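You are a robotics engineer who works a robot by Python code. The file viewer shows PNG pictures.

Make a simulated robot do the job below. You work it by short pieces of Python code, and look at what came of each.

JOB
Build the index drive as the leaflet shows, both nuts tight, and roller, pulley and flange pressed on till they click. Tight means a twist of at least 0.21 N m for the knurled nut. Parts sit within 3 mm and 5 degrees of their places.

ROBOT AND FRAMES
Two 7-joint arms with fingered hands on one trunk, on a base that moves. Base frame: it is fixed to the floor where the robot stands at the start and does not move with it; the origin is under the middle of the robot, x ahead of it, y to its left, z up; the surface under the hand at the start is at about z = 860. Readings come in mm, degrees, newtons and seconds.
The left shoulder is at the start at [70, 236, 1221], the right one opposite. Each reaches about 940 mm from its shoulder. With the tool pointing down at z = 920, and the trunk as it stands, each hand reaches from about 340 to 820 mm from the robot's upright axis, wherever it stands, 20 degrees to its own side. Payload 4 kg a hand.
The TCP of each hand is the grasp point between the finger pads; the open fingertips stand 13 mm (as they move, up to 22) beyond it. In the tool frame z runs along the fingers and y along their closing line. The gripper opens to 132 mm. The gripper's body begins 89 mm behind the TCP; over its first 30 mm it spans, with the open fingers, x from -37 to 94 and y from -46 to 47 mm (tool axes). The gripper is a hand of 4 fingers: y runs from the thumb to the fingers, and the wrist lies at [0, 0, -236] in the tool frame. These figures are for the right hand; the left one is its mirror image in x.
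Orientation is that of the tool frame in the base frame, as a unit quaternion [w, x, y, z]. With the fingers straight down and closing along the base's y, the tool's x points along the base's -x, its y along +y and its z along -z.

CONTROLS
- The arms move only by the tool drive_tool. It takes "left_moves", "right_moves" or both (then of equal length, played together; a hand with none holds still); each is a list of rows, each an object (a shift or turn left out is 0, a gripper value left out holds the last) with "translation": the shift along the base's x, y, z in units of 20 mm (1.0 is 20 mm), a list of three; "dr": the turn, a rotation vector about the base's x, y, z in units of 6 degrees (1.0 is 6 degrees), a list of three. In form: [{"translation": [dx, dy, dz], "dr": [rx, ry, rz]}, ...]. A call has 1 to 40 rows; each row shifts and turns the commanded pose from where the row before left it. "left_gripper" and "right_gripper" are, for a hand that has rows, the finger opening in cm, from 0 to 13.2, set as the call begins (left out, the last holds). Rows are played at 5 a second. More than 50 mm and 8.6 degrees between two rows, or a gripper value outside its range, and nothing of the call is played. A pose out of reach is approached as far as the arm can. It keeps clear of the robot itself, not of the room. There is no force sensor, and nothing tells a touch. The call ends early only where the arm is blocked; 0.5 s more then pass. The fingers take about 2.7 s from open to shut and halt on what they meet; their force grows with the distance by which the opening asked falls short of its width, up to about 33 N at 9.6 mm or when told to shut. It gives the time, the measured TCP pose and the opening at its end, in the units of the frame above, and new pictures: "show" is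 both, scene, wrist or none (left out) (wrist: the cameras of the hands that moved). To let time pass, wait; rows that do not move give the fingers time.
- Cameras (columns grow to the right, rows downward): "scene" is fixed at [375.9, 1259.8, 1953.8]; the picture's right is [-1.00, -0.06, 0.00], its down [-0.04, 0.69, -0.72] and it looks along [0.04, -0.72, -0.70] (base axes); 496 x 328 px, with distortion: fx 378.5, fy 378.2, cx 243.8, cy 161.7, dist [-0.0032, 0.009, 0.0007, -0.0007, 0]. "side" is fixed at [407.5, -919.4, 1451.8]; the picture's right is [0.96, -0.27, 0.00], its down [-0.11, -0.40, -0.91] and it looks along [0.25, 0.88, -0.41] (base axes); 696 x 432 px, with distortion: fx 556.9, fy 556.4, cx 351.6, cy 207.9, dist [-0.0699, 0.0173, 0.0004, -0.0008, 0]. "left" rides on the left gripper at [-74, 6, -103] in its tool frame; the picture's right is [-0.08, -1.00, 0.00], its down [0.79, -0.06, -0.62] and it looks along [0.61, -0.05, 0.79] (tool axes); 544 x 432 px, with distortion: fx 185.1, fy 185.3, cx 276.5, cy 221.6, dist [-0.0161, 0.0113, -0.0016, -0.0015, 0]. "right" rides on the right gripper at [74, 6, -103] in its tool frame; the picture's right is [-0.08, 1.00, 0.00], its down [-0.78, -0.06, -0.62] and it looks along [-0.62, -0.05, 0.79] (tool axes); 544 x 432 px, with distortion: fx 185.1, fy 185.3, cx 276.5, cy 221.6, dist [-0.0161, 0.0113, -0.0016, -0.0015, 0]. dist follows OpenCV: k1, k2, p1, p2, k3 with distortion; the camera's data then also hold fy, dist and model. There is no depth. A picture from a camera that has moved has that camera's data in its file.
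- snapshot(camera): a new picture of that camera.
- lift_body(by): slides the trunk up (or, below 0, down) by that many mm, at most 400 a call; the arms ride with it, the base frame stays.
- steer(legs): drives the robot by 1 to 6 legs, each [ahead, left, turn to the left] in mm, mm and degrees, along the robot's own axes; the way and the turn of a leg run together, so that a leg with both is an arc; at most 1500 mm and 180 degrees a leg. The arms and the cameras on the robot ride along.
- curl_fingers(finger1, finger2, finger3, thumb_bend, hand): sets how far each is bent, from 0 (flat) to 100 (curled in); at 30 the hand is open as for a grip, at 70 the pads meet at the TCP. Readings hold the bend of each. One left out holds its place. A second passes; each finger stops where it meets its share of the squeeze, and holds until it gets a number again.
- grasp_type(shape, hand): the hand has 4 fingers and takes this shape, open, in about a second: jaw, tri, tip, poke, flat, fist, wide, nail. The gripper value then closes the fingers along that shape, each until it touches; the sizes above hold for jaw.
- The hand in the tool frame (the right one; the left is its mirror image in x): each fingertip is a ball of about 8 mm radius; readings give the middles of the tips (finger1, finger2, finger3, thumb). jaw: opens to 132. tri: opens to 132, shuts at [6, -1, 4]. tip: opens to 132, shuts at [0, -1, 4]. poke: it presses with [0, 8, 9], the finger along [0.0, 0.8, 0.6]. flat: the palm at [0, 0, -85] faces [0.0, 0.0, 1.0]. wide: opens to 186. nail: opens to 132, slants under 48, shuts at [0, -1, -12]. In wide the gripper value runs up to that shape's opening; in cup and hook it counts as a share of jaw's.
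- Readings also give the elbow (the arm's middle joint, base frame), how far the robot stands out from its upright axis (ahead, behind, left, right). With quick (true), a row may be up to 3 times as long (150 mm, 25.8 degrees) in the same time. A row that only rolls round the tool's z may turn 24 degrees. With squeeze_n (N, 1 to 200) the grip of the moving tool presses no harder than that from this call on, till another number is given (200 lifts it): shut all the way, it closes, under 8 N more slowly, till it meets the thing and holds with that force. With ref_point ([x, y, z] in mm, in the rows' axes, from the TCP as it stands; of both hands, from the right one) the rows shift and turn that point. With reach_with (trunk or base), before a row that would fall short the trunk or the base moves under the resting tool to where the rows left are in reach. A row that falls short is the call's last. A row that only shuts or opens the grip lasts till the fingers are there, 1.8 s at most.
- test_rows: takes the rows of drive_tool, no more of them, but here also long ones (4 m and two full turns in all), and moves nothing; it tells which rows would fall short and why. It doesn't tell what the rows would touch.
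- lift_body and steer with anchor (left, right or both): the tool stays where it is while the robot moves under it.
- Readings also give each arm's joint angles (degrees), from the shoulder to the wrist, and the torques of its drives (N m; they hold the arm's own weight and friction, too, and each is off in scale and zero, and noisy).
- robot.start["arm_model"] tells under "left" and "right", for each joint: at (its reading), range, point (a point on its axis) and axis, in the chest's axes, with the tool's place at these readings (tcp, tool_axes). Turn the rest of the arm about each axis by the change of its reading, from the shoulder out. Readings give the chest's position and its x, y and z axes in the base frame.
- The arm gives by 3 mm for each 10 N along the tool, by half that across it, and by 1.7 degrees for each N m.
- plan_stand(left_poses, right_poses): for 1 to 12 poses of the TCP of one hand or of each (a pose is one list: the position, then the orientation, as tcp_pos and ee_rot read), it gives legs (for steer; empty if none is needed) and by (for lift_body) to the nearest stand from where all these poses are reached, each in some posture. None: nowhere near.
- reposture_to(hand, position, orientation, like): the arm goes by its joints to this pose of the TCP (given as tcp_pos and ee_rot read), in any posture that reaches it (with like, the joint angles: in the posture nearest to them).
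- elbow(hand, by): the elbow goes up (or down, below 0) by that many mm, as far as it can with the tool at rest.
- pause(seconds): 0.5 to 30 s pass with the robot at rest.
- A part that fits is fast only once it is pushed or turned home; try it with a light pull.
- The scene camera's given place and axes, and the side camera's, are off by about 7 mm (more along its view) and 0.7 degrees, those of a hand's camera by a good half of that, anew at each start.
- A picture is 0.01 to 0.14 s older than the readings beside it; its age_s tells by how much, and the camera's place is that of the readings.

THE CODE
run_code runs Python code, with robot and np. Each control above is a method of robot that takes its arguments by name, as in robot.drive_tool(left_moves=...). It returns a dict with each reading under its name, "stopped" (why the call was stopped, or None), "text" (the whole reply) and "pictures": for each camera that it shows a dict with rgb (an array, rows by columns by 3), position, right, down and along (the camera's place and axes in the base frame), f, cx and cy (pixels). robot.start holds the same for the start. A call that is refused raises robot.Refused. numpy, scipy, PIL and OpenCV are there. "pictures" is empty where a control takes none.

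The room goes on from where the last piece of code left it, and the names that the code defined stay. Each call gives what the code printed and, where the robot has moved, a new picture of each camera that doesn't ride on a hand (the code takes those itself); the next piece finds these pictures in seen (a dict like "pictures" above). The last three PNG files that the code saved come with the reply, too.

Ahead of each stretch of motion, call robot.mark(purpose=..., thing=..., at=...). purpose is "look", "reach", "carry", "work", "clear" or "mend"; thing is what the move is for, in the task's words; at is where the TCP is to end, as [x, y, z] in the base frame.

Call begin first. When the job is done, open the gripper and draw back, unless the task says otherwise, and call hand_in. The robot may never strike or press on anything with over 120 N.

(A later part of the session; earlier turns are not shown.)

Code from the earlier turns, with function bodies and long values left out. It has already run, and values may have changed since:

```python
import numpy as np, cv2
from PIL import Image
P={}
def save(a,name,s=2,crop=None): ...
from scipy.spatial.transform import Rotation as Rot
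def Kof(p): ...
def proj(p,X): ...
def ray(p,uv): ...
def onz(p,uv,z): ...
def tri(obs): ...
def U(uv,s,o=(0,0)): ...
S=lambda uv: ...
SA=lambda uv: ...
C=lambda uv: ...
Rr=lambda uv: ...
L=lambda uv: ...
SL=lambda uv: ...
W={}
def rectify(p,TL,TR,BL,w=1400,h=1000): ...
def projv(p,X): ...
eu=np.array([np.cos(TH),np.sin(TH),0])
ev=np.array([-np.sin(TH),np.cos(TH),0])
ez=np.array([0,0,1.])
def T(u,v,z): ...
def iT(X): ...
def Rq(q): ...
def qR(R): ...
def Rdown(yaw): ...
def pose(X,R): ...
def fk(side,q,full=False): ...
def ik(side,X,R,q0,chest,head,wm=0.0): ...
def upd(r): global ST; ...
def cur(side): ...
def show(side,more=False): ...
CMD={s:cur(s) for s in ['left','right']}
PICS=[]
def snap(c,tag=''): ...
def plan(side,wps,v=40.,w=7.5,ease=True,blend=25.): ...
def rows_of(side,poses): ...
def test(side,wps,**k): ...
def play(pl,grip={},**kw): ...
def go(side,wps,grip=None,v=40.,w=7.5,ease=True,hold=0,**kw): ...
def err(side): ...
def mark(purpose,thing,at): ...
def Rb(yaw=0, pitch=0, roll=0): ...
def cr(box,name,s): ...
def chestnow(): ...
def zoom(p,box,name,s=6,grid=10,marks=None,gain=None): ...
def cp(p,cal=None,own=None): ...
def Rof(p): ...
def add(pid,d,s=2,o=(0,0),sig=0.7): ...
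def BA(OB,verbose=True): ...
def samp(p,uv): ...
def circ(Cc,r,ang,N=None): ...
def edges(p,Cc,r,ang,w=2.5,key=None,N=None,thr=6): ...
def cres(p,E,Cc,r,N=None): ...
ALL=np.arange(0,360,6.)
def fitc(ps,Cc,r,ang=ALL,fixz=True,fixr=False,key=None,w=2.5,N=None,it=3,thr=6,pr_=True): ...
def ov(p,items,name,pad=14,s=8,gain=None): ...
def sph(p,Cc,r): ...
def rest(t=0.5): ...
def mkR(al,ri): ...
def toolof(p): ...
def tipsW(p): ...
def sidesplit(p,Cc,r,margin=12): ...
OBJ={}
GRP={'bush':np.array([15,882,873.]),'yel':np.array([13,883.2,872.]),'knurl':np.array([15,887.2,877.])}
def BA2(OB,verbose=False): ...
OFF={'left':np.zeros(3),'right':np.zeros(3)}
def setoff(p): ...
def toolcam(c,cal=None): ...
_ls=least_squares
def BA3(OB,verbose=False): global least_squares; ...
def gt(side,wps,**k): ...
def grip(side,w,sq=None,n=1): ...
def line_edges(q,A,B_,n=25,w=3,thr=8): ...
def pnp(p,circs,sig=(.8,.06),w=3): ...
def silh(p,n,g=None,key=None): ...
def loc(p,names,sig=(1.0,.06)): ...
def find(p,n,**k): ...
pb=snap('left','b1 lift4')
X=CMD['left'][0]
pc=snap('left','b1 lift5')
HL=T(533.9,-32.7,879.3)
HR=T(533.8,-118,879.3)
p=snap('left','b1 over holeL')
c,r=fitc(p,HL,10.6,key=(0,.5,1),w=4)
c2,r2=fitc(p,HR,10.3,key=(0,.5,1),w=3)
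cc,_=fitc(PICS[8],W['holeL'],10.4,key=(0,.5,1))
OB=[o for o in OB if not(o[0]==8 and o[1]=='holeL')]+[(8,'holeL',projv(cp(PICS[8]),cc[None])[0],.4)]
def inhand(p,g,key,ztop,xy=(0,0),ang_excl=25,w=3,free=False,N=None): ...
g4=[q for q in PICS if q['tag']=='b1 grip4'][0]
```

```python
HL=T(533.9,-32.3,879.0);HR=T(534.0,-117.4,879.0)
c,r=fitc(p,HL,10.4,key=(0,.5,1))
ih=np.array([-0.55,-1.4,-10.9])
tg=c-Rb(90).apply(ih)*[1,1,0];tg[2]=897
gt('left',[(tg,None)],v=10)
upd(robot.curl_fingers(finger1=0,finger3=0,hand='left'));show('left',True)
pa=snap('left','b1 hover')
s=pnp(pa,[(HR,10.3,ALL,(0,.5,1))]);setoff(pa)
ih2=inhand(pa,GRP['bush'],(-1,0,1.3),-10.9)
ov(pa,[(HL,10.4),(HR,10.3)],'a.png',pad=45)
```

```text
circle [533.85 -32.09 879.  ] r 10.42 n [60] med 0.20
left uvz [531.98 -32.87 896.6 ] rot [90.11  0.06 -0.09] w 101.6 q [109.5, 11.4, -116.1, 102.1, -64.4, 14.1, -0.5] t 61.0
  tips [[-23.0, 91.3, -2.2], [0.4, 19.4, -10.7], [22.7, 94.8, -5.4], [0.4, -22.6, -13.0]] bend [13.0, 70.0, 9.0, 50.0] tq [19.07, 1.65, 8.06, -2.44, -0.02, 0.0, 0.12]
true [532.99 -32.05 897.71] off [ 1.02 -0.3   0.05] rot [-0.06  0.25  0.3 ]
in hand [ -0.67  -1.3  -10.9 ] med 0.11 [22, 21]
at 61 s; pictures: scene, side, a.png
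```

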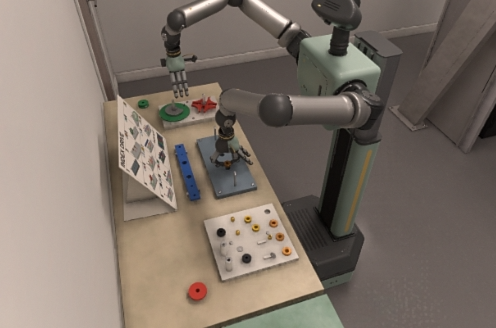

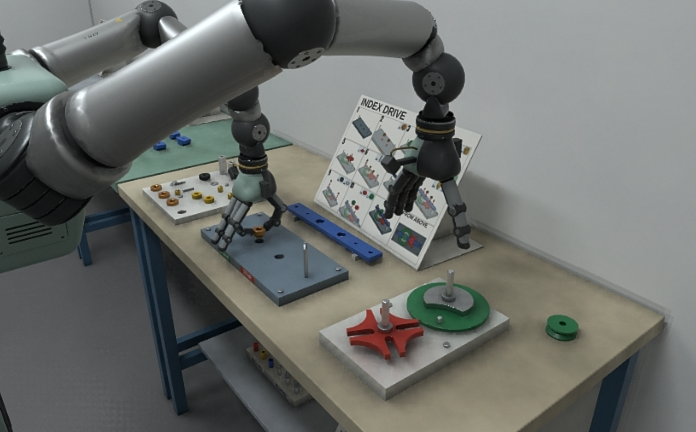

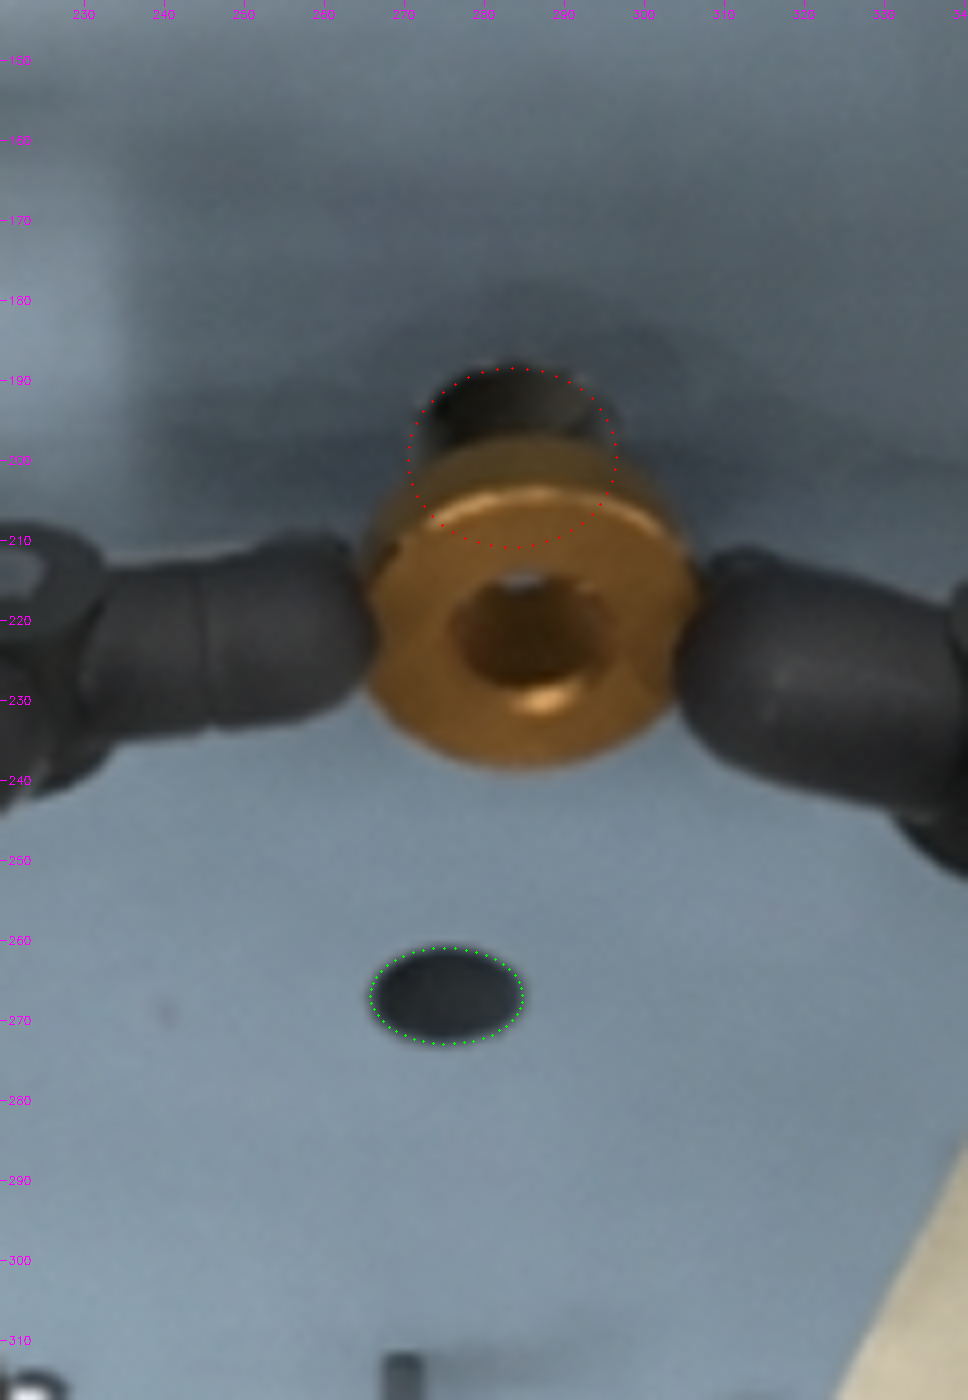

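```python
rest();show('left',True)
pa=snap('left','b1 hover2')
s=pnp(pa,[(HR,10.3,ALL,(0,.5,1)),(HL,10.4,np.arange(15,165,4.),(0,.5,1))]);setoff(pa)
ih=inhand(pa,GRP['bush'],(-1,0,1.3),-10.9)
X,R=toolof(pa);d=HL-(X+R.apply(ih));print('to go',iT(d))
d[2]=0;X0=CMD['left'][0]+d;z0=X[2]
play({'left':[(X0+T(0,0,z-z0),Rb(90)) for z in (894,890,887,884,881,878.5,876.5,876,876)]});show('left',True)
pb=snap('left','b1 in');s=pnp(pb,[(HR,10.3,ALL,(0,.5,1))]);setoff(pb);inhand(pb,GRP['bush'],(-1,0,1.3),-10.9)
ov(pb,[(HL+8.2*ez,14.8),(HR,10.3)],'a.png',pad=35)
```

```text
left uvz [531.98 -32.87 896.6 ] rot [90.11  0.06 -0.09] w 102.3 q [109.5, 11.4, -116.1, 102.1, -64.4, 14.1, -0.5] t 61.5
  tips [[-23.1, 91.6, -3.2], [0.4, 19.4, -10.7], [22.8, 98.7, -8.9], [0.4, -22.6, -13.0]] bend [12.0, 70.0, 6.0, 50.0] tq [18.93, 1.35, 8.03, -2.12, -0.02, -0.02, 0.08]
true [532.97 -32.52 897.4 ] off [ 0.99 -0.77 -0.26] rot [-0.07  0.25  0.3 ]
in hand [ -0.61  -1.36 -10.9 ] med 0.12 [22, 20]
to go [ -0.47  -0.41 -29.29]
left uvz [531.61 -32.19 877.4 ] rot [90.36  0.16 -0.03] w 102.3 q [107.2, 10.9, -117.2, 101.4, -63.3, 11.9, -0.7] t 63.5
  tips [[-23.1, 91.6, -3.2], [0.0, 17.9, -10.1], [22.8, 98.7, -8.9], [0.4, -22.6, -13.0]] bend [12.0, 70.0, 6.0, 50.0] tq [17.4, 0.2, 7.91, -1.47, 0.08, 0.29, 0.12]
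true [532.14 -32.25 877.44] off [ 0.63 -0.1   1.18] rot [-0.07  0.15  0.25]
in hand [ -0.5   -1.57 -10.9 ] med 0.11 [22, 21]
at 63 s; pictures: scene, side, a.png
```

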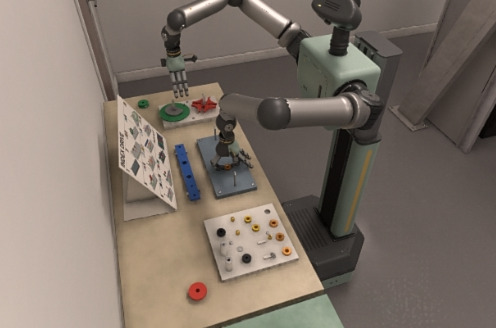

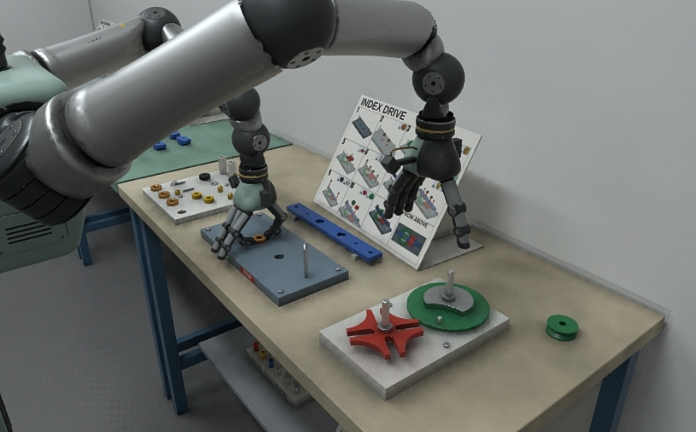

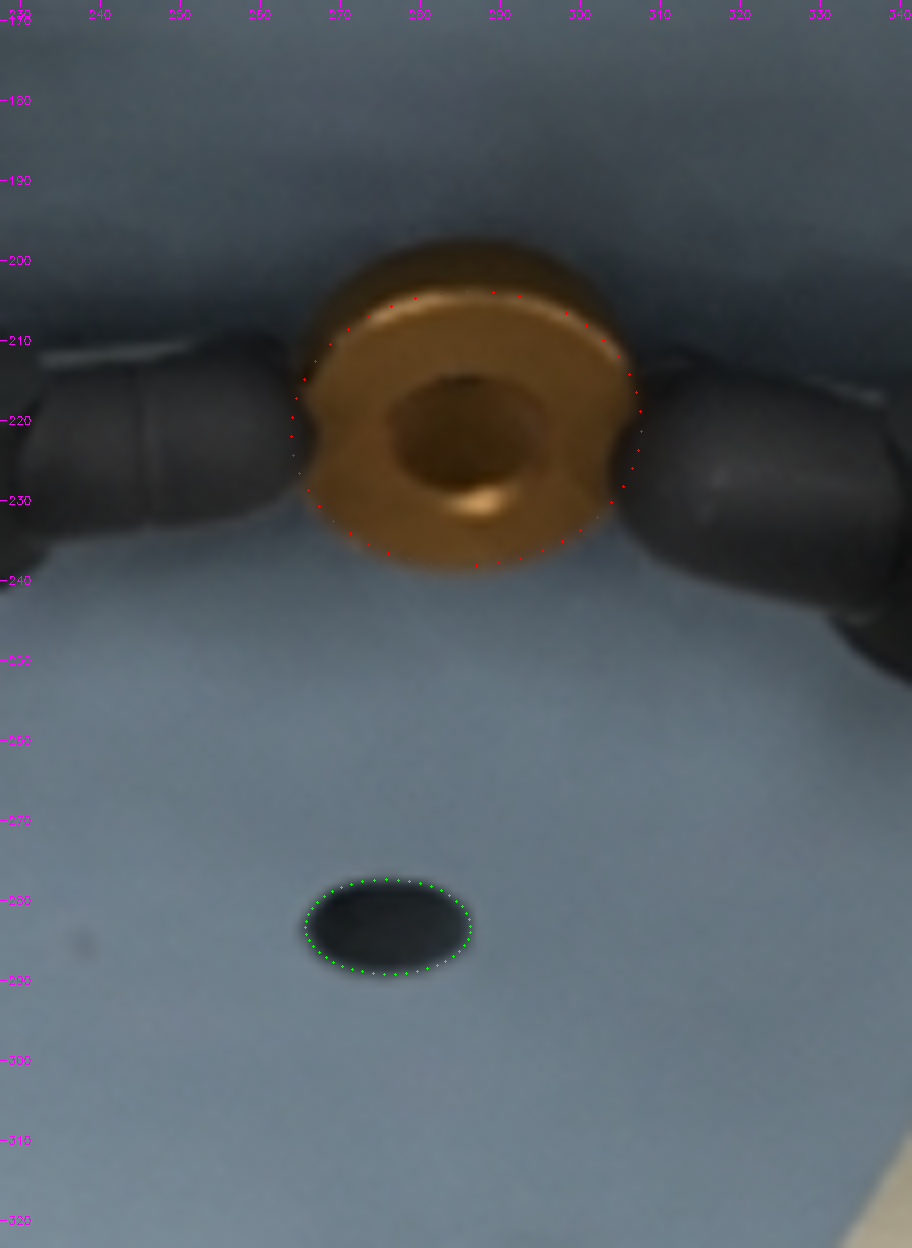

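```python
mark('clear','first bushing',T(533,-32,930))
grip('left',38,n=2);show('left',True)
go('left',[(CMD['left'][0]+35*ez,None)],v=20,ease=False)
pa=snap('left','b1 placed')
mark('reach','second bushing',T(458.8,285.3,872))
gt('left',[(T(525,0,972),None),(T(480,170,972),Rb(62)),(T(458.5,285.3,930),Rb(55)),(T(458.5,285.3,897),Rb(55))],v=40,hold=2);show('left',True)
p=snap('left','b2 above');loc(p,['bush2','bush3','yel1','yel2']);b=find(p,'bush2')
Image.fromarray(np.vstack([zoom(q,(200,150,380,280),None,6) for q in (pa,p)])).save('a.png')
```

```text
left uvz [530.39 -33.11 877.2 ] rot [90.11  0.06 -0.09] w 37.1 q [107.2, 10.9, -117.2, 101.4, -63.3, 11.9, -0.7] t 65.4
  tips [[-22.5, 98.4, -8.8], [0.1, 23.5, -12.9], [22.6, 99.5, -10.1], [-0.3, -24.9, -14.7]] bend [5.0, 66.0, 4.0, 50.0] tq [18.61, 0.73, 7.93, -2.18, 0.1, 0.09, 0.03]
left uvz [458.34 287.05 895.2 ] rot [54.79 -0.18  0.14] w 38.1 q [123.7, 64.1, -134.1, 125.2, -71.2, 3.8, -69.1] t 69.8
  tips [[-23.3, 102.0, -12.2], [-0.1, 27.3, -11.3], [22.8, 102.3, -11.6], [0.1, -28.9, -11.8]] bend [1.0, 63.0, 1.0, 45.0] tq [11.51, -6.68, 8.23, -0.9, -0.01, -0.06, 0.16]
pnp own [ 1.2  -0.05 -0.11  0.02 -0.41  0.08] med 0.2
true [458.51 286.5  895.61] off [ 0.65  1.11 -0.21] rot [ 0.15 -0.02 -0.42]
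bush2 [458.61 285.36 883.75] med 0.29
at 70 s; pictures: scene, side, a.png
```

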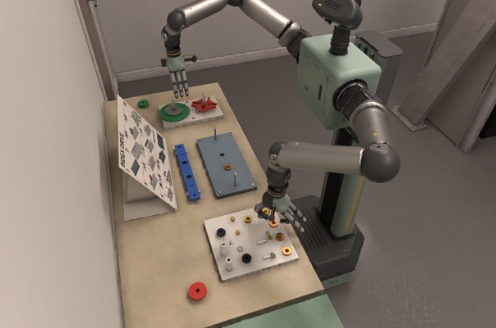

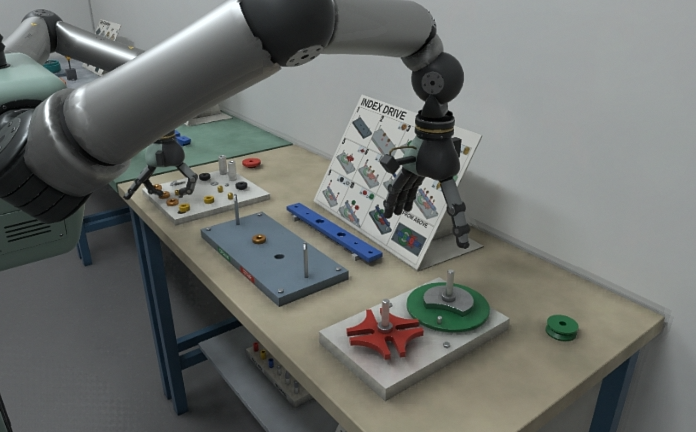

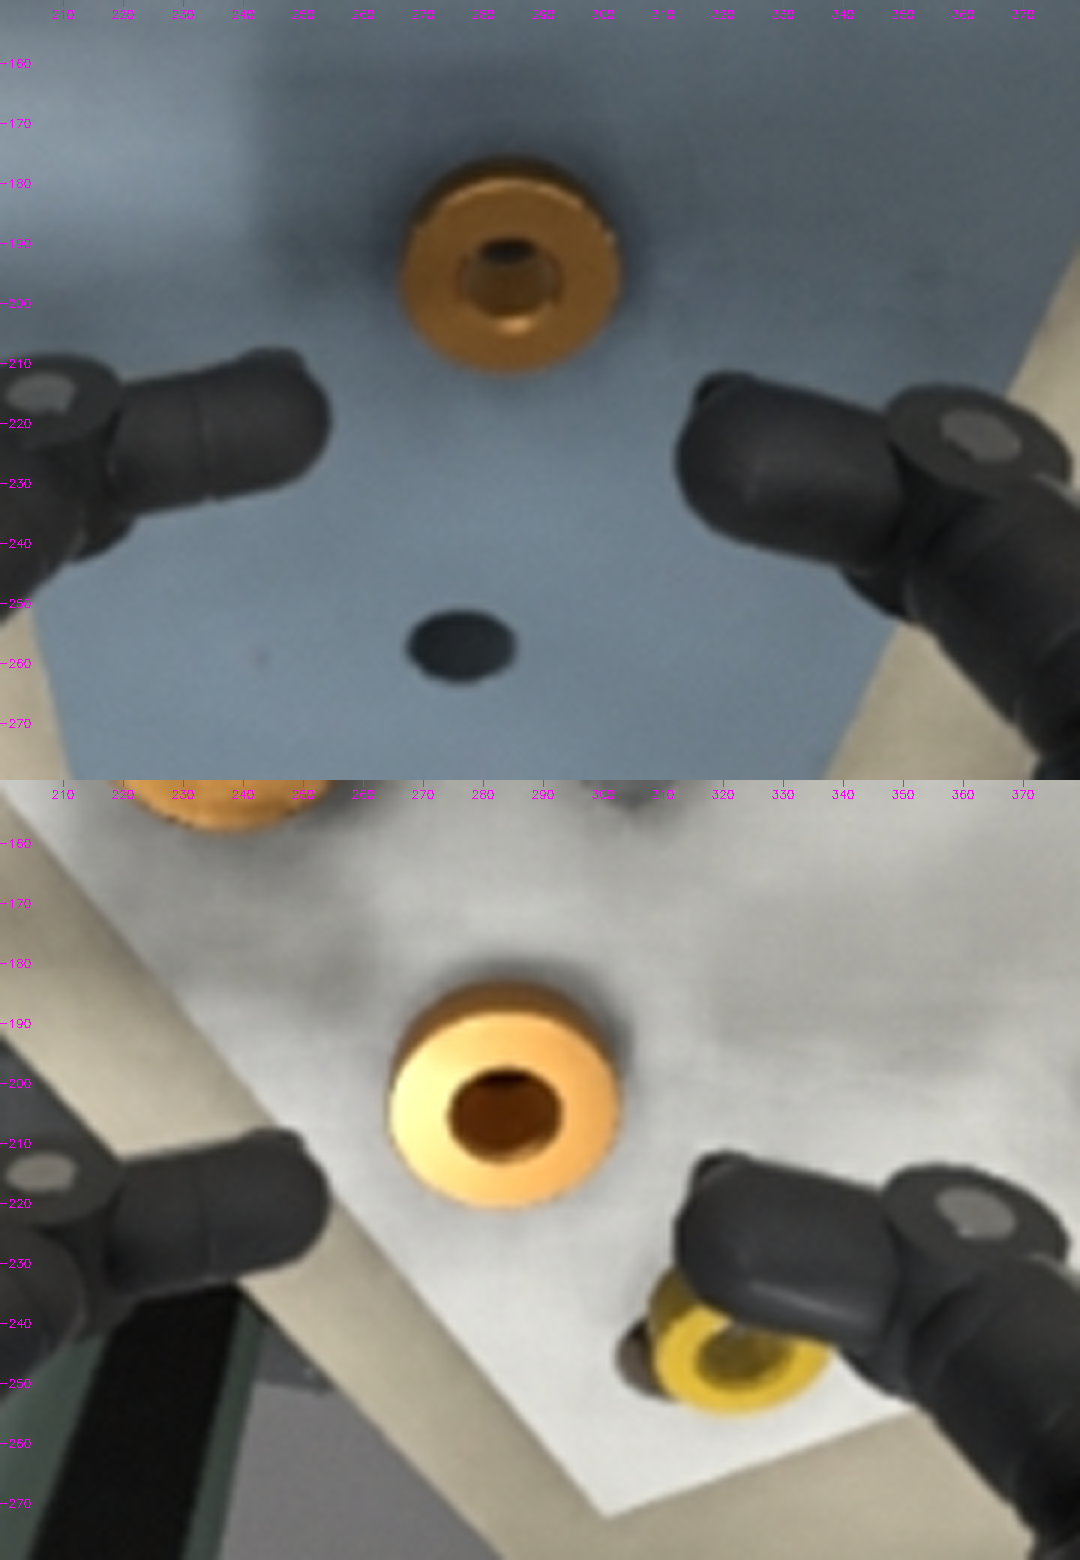

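```python
p2_=snap('left','b2 above again');s1=snap('scene');s2=snap('side')
a=zoom(p,(0,0,544,432),None,2,grid=20);b_=zoom(p2_,(0,0,544,432),None,2,grid=20)
Image.fromarray(np.hstack([a,b_])).save('a.png')
Image.fromarray(np.hstack([zoom(q,(195,180,315,290),None,7) for q in (P['scene'],s1)])).save('b.png')
Image.fromarray(np.vstack([zoom(q,(120,140,290,235),None,8) for q in (P['side'],s2)])).save('c.png')
```

```text
at 70 s; pictures: b.png, c.png
```

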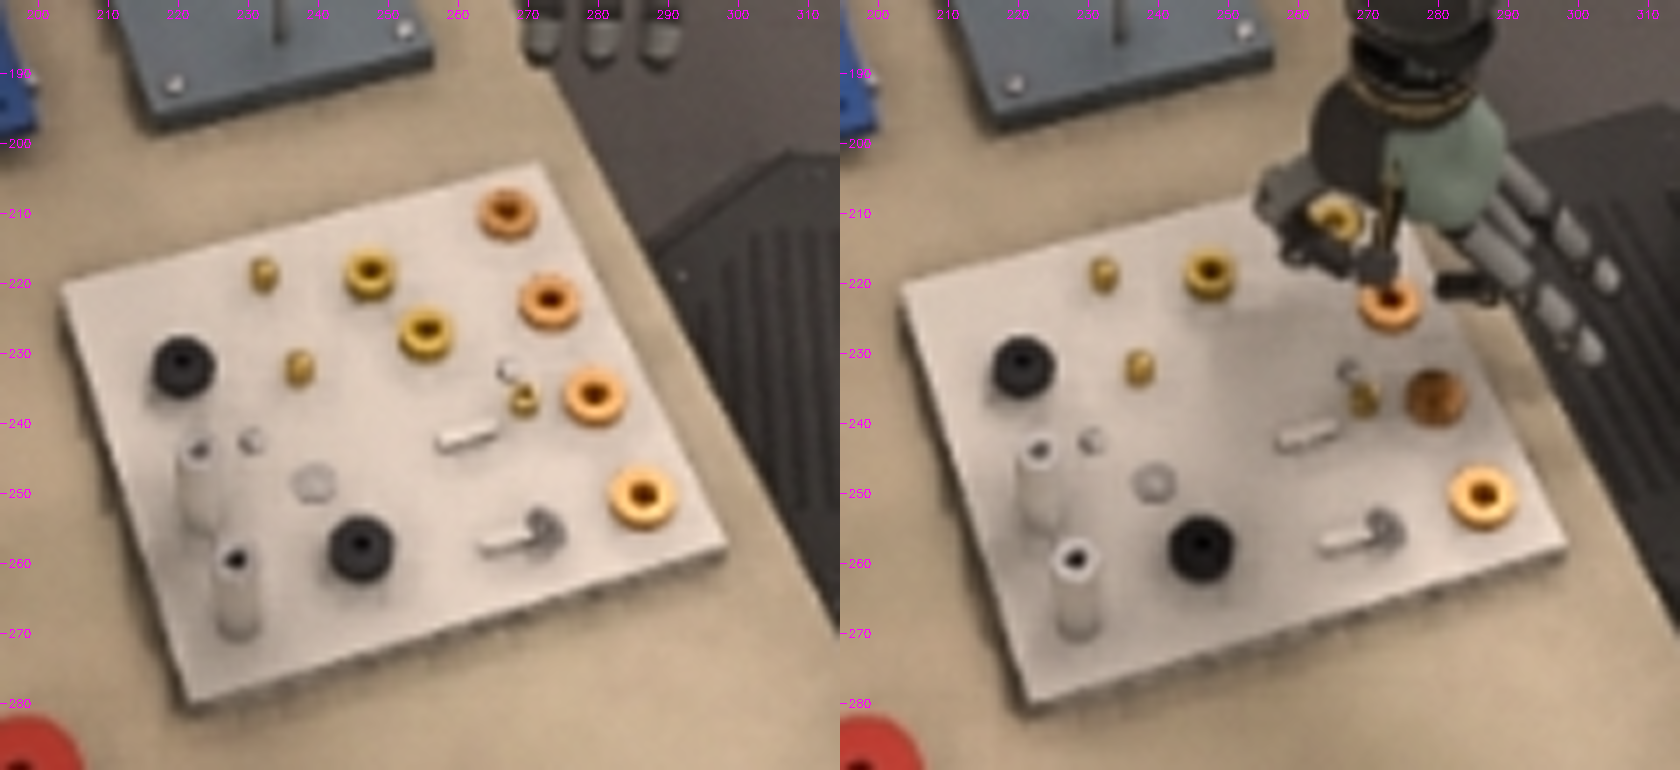

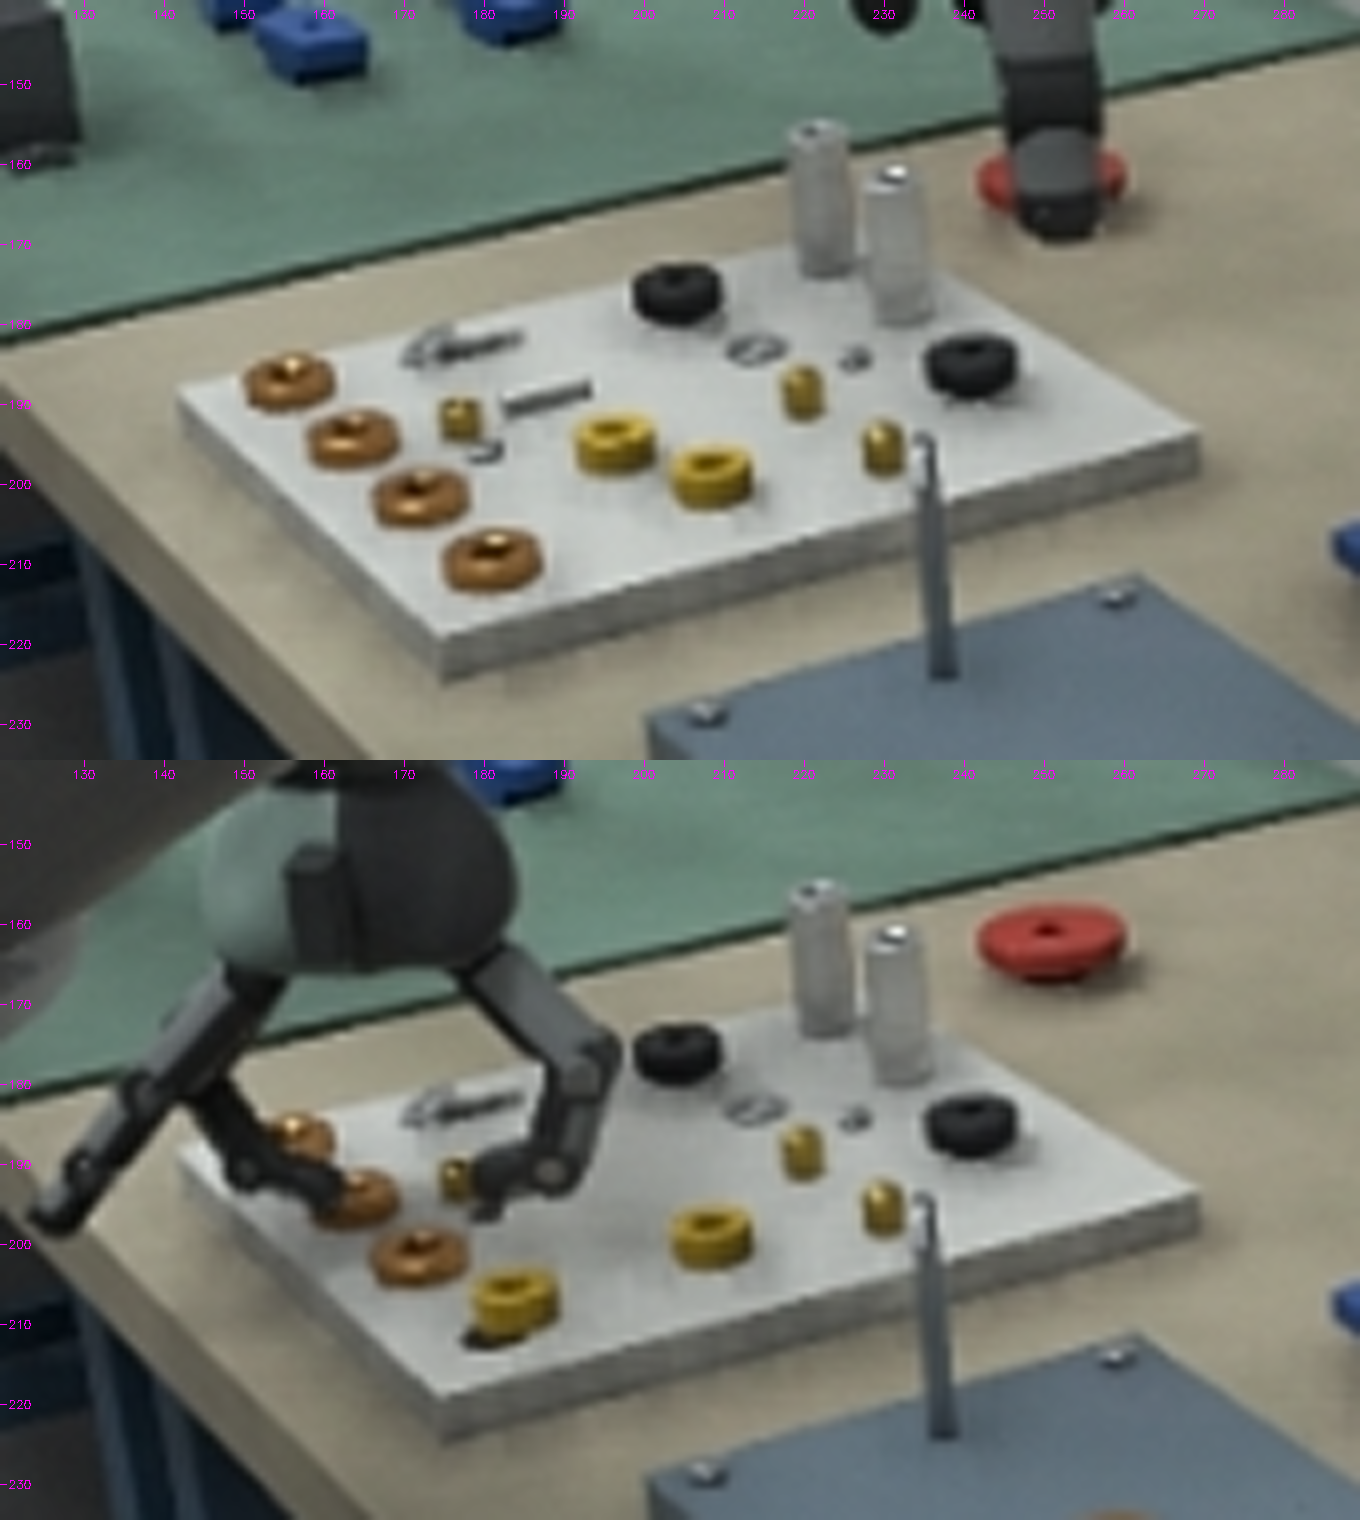

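```python
p=p2_;OBJ2=dict(OBJ)
p['own']=np.zeros(6);loc(p,['bush2','bush3','yel1']);b=find(p,'bush2')
W['yel2b']=onz(cp(p),(322,245),887.2);print(iT(W['yel2b']))
def silh(p,n,g=None,key=None):
    o=OBJ.get(n) or OBJX.get(n,{});g=GRP[o['g']] if g is None else g;key=key or o['key'];c=np.r_[W[n][:2],g[1]];fa,na=sidesplit(p,c,g[0])
    return [(c,g[0],fa,key)]+([(np.r_[W[n][:2],g[2]],g[0],na,key)] if len(na)>2 else [])
OBJX={'yel2b':dict(g='yel',key=(-.5,-.5,1))}
R=Rb(55);tg=b-R.apply([-0.2,-0.5,0]);tg[2]=871.0
gt('left',[(tg+6*ez,None),(tg,None)],v=8,hold=2)
pa=snap('left','b2 pre');off0=OFF['left'].copy();loc(pa,['bush3','yel1','bush2']);inhand(pa,GRP['bush'],(-1,0,1.3),toolof(pa)[0][2]-883.55)
zoom(pa,(200,170,380,280),'a.png',7,gain=(0,220))
```

```text
pnp own [ 1.25 -0.04 -0.1   0.02 -0.43  0.09] med 0.2
true [458.53 286.52 895.62] off [ 0.66  1.12 -0.2 ] rot [ 0.15 -0.01 -0.45]
bush2 [458.65 285.35 883.75] med 0.3
[468.45 233.6  887.2 ]
pnp own [ 1.48 -1.33  1.31  0.89 -0.51  0.29] med 0.25
true [458.89 284.59 873.18] off [1.41 0.24 1.98] rot [ 0.93 -0.16 -0.55]
in hand [ -0.71   0.58 -10.37] med 0.29 [22, 21]
at 71 s; pictures: scene, side, a.png
```

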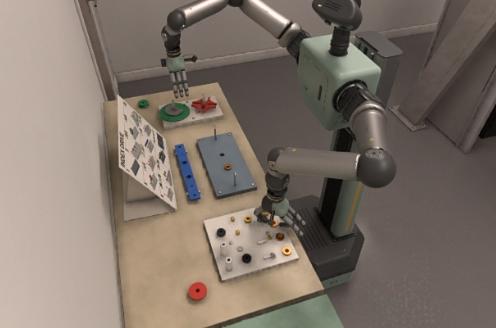

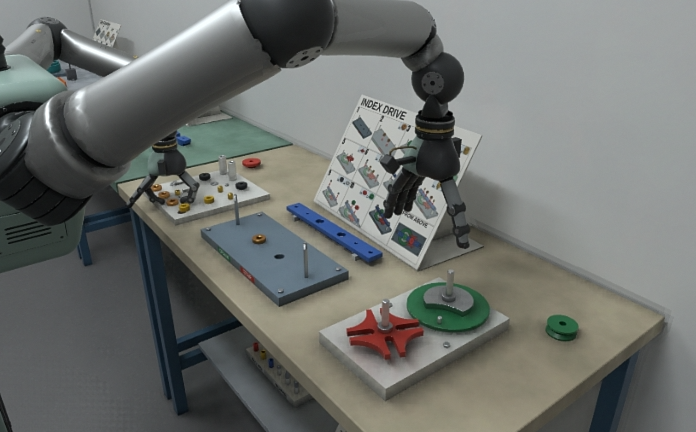

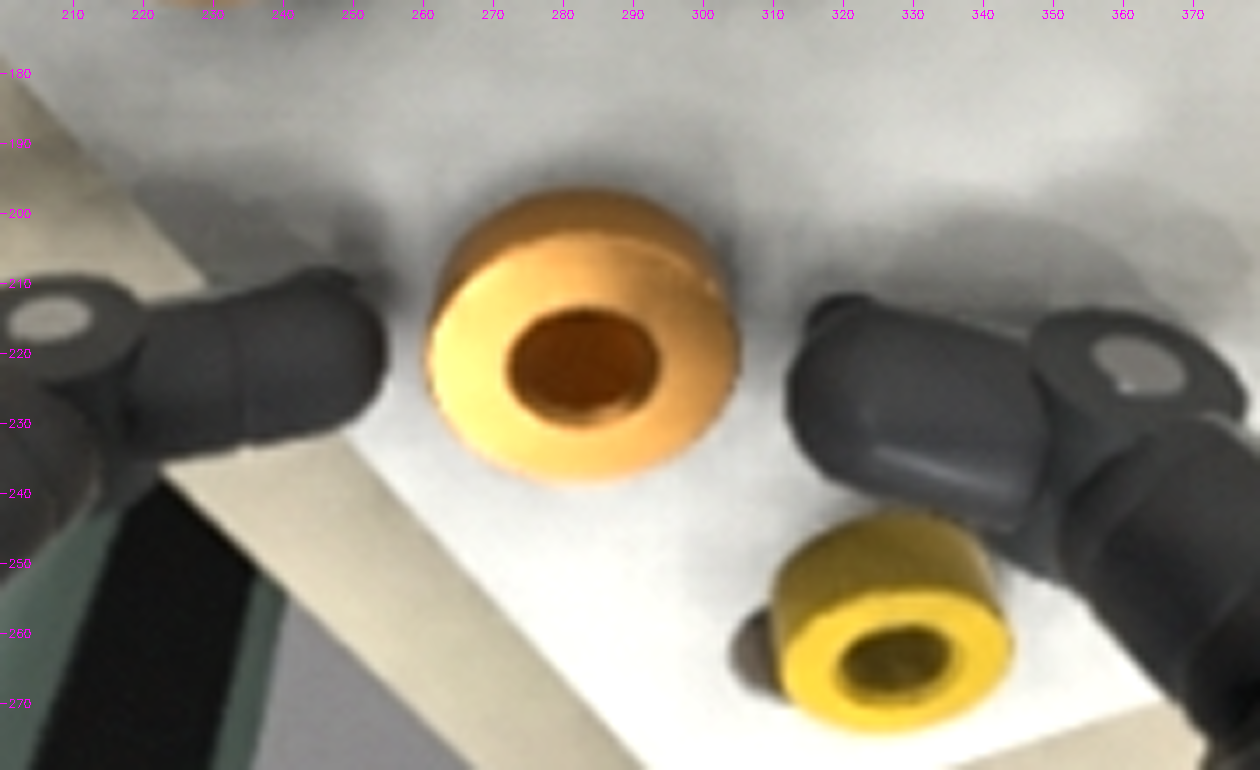

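```python
def rob(r,c=1.): return np.sign(r)*c*np.sqrt(np.log1p((r/c)**2))
def pnp(p,circs,sig=(.8,.06),w=3):
    p['own']=p.get('own',np.zeros(6))
    for it in range(3):
        q=cp(p);Es=[edges(q,c,r,a,w if it==0 else 1.6,k) for c,r,a,k in circs]
        def f(x):
            q=cp(p,None,x);return np.concatenate([rob(cres(q,E,c[0],c[1])/.4)*.6 for E,c in zip(Es,circs) if len(E)>1]+[x/np.array([sig[0]]*3+[sig[1]]*3)])
        s=_ls(f,p['own']);p['own']=s.x
    return s
pa['own']=np.zeros(6);loc(pa,['bush3','bush2']);show('left',True)
grip('left',0,12);rest(0.6);show('left',True)
pg=snap('left','b2 grip')
mark('carry','second bushing',HR)
X=CMD['left'][0]
play({'left':[(X+T(0,0,z),CMD['left'][1]) for z in (1.5,3,5,8,13,20,30,40,40)]});show('left',True)
pb=snap('left','b2 lift');inhand(pb,GRP['bush'],(-1,0,1.3),-10.9)
Image.fromarray(np.vstack([zoom(q,(215,180,355,255),None,8,gain=(0,250)) for q in (pg,pb)])).save('a.png')
```

```text
pnp own [ 0.5   0.31 -0.12  0.    0.01  0.01] med 0.2
true [458.71 284.51 872.88] off [1.24 0.16 1.69] rot [ 0.05  0.09 -0.01]
left uvz [458.1  283.71 873.5 ] rot [54.95  0.16  0.02] w 38.1 q [117.9, 64.2, -131.0, 124.0, -70.7, 1.2, -69.7] t 71.3
  tips [[-23.3, 102.0, -12.2], [-0.1, 27.3, -11.3], [22.8, 102.3, -11.6], [0.0, -29.1, -13.3]] bend [1.0, 63.0, 1.0, 45.0] tq [11.93, -4.66, 7.11, -0.2, -0.05, -0.05, 0.06]
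left uvz [457.39 284.63 871.9 ] rot [55.04 -0.09  0.07] w 26.5 q [117.9, 64.3, -131.1, 124.0, -70.6, 1.0, -69.7] t 72.6
  tips [[-22.9, 97.6, -7.5], [-0.6, 18.6, -12.7], [23.1, 96.6, -7.1], [0.1, -23.2, -13.9]] bend [7.0, 69.0, 7.0, 50.0] tq [12.03, -5.13, 7.74, -0.67, 0.15, -0.35, 0.12]
left uvz [457.45 283.96 910.9 ] rot [55.04 -0.09  0.07] w 23.5 q [122.5, 65.3, -128.1, 125.8, -75.9, 5.7, -68.4] t 74.9
  tips [[-23.0, 78.5, 2.4], [-0.1, 19.1, -11.0], [23.1, 82.2, 2.1], [0.4, -22.5, -12.5]] bend [26.0, 69.0, 22.0, 50.0] tq [11.91, -6.41, 8.13, -1.17, 0.03, -0.09, 0.05]
in hand [ -1.8   -1.02 -10.9 ] med 0.2 [22, 21]
at 75 s; pictures: scene, side, a.png
```

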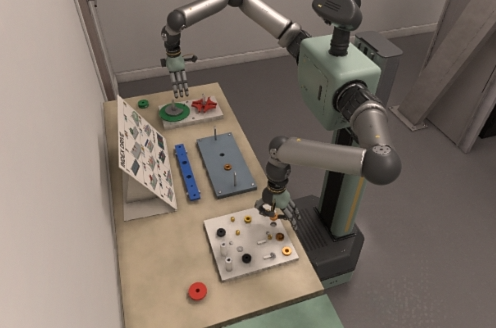

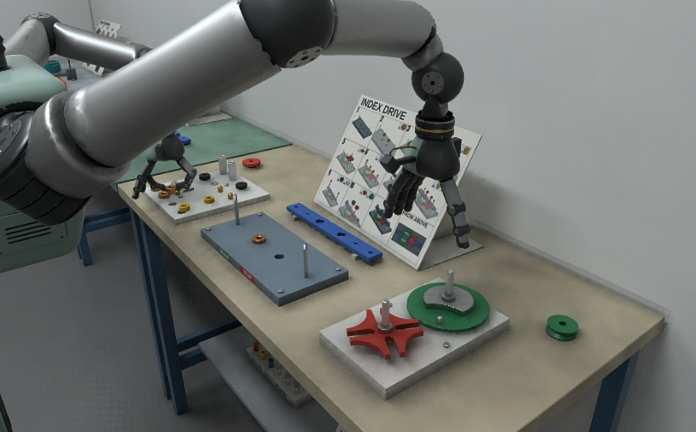

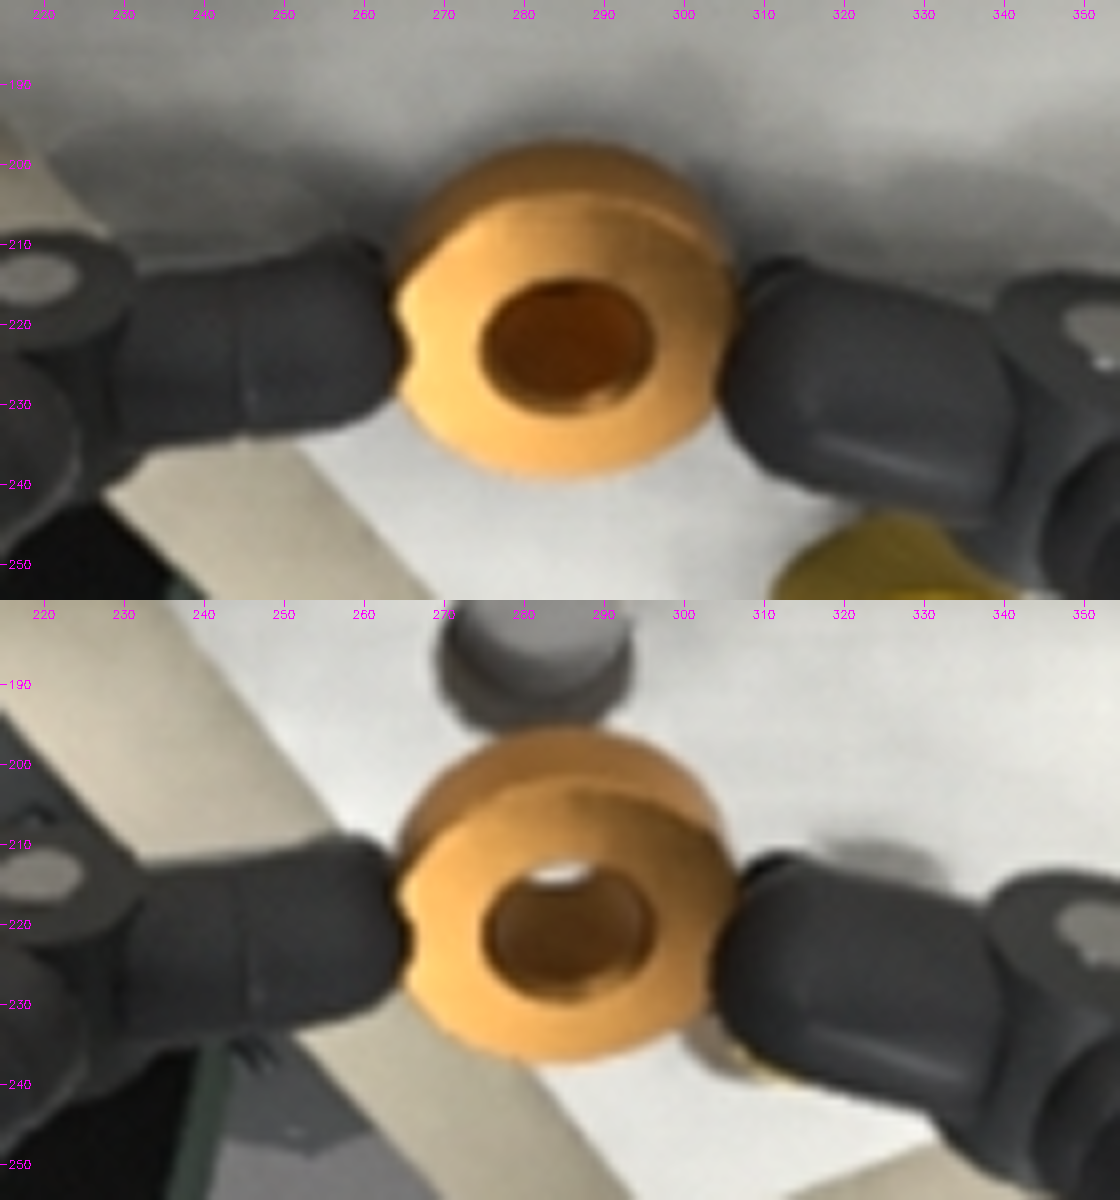

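```python
OFF['left']=T(0.9,-0.8,-0.3)
ih=np.array([-0.95,-1.1,-10.4]);tg=HR-Rb(90).apply(ih)*[1,1,0];tg[2]=901
gt('left',[(T(475,220,972),Rb(62)),(T(520,30,975),Rb(88)),(tg+45*ez,Rb(90)),(tg,Rb(90))],v=32)
upd(robot.curl_fingers(finger1=0,finger3=0,hand='left'));show('left',True)
pa=snap('left','b2 hover')
W['bL']=HL+8.15*ez;GRP['bushP']=GRP['bush']+[0,3.6,3.6];OBJX['bL']=dict(g='bushP',key=(1,0,-1))
s=pnp(pa,[(HR,10.4,np.arange(15,165,4.),(0,.5,1))]);setoff(pa)
OBJX['bL']['key']=(-1,0,1.3);print(iT(find(pa,'bL')))
ih2=inhand(pa,GRP['bush'],(-1,0,1.3),-10.4)
ov(pa,[(W['bL'],14.8),(HR,10.4)],'a.png',pad=45)
```

```text
left uvz [ 532.07 -117.33  901.5 ] rot [89.7   0.16 -0.03] w 105.5 q [108.0, -1.5, -113.7, 91.0, -65.4, 17.4, 2.0] t 80.4
  tips [[-22.8, 95.4, -6.3], [0.9, 18.2, -10.2], [23.1, 95.7, -7.4], [0.0, -23.1, -12.3]] bend [9.0, 69.0, 10.0, 51.0] tq [19.23, 2.17, 7.91, -2.77, 0.03, -0.04, 0.09]
true [ 532.39 -117.49  901.58] off [0.39 0.06 0.28] rot [-0.06 -0.01 -0.18]
bL [533.94 -32.1  887.15] med 0.54
[533.94 -32.1  887.15]
in hand [ -3.56  -0.89 -10.4 ] med 0.32 [21, 21]
at 80 s; pictures: scene, side, a.png
```

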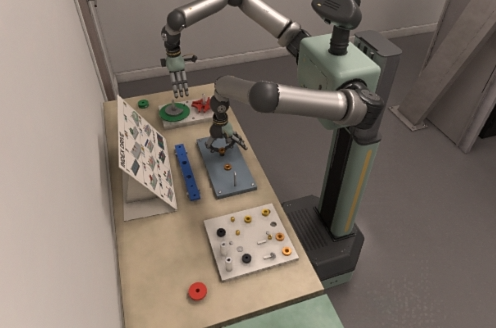

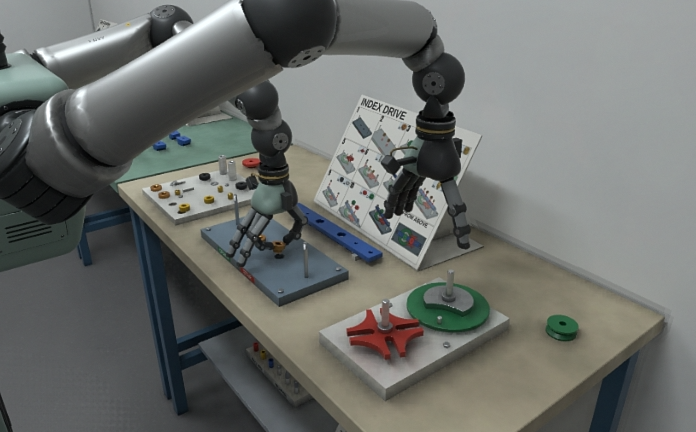

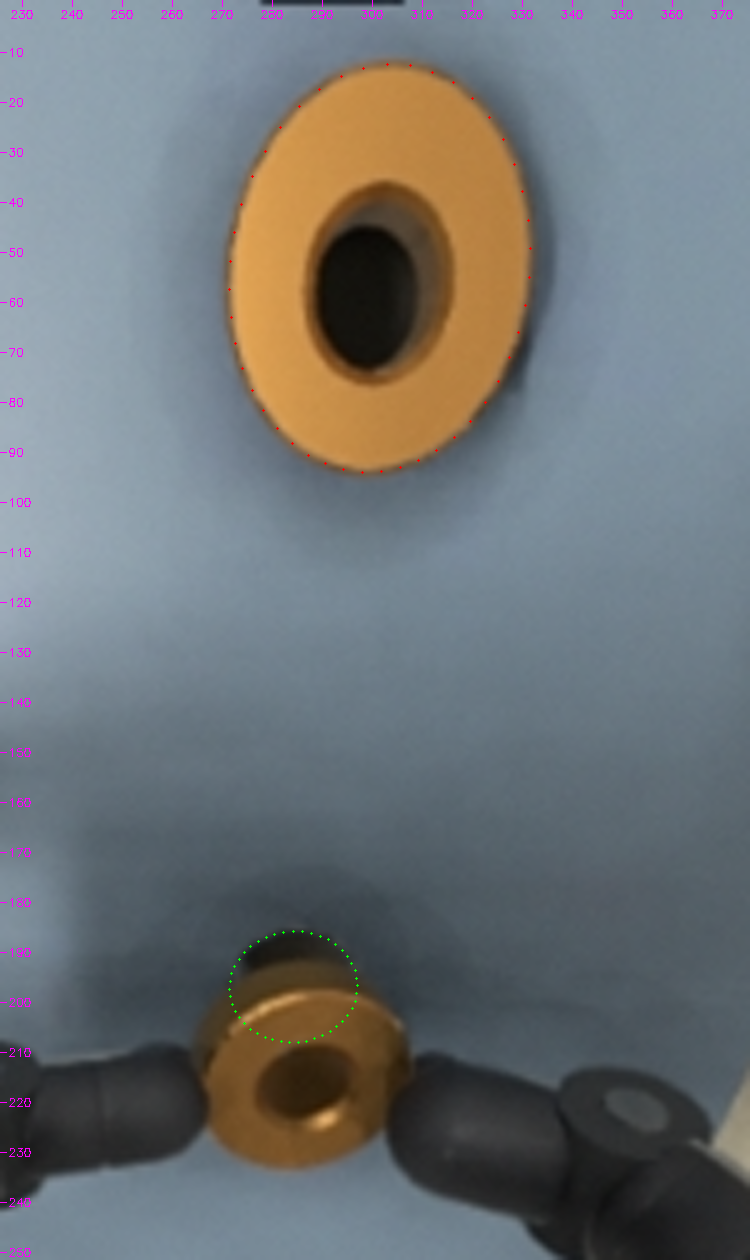

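```python
def pose5(p,c0,parts,n0=None,prior=(3,3,3,20,20),w=3,it=4,thr=6):
    """parts: (depth below top, r, which 'far'/'near'/'all' or angles, key). c0 world top centre. returns centre, normal"""
    q=cp(p);X,R=toolof(p);n0=ez if n0 is None else n0;x=np.zeros(5)
    def un(x):
        n=Rot.from_rotvec(np.radians(x[3]*eu+x[4]*ev)).apply(n0);return c0+T(*x[:3]),n
    ay=np.degrees(np.arctan2(R.apply([0,1,0])@ev,R.apply([0,1,0])@eu))
    for i in range(it):
        c,n=un(x);Es=[]
        for d,r,wh,key in parts:
            if isinstance(wh,str):
                fa,na=sidesplit(p,c,r);a={'far':fa,'near':na,'all':ALL}[wh]
                if wh!='all': a=a[np.abs((a-ay+90)%180-90)>22]
            else: a=wh
            Es.append(edges(q,c-n*d,r,a,w if i==0 else 1.6,key,n,thr))
        def f(x):
            c,n=un(x);return np.concatenate([rob(cres(q,E,c-n*pt[0],pt[1],n)/.3) for E,pt in zip(Es,parts) if len(E)>1]+[x/np.array(prior)])
        s=_ls(f,x);x=s.x
    c,n=un(x);print('pose',iT(c),'normal',iT(n),'tilt %.1f'%np.degrees(np.arccos(n[2])),'tool',R.inv().apply(c-X),[len(E) for E in Es],'med %.2f'%(np.median(np.abs(s.fun))*.3),'sd',np.sqrt(np.diag(np.linalg.inv(s.jac.T@s.jac))))
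    return c,n
BP=[(0,14.77,'far',(-1,0,1.3)),(7.9,14.77,'near',(-1,0,1.3)),(0,7.2,'all',(1,1,0))]
X,R=toolof(pa)
c,n=pose5(pa,X+R.apply([-2,-1,-8]),BP,n0=Rot.from_rotvec(np.radians(10)*ev).apply(ez),prior=(3,3,1.5,20,20))
print('bottom',iT(c-18*n),iT(HR))
ov(pa,[(c,14.77,n),(c-7.9*n,14.77,n),(c,7.2,n),(HR,10.4)],'a.png',pad=25,s=12,gain=(0,150))
zoom(seen['side'],(235,215,320,275),'b.png',12)
```

```text
pose [ 534.7  -114.59  909.19] normal [ 0.2  -0.01  0.98] tilt 11.8 tool [-2.89 -2.3  -7.61] [23, 21, 60] med 0.20 sd [0.06 0.29 0.41 0.54 0.61]
bottom [ 531.02 -114.46  891.57] [ 534.  -117.4  879. ]
at 80 s; pictures: a.png, b.png
```

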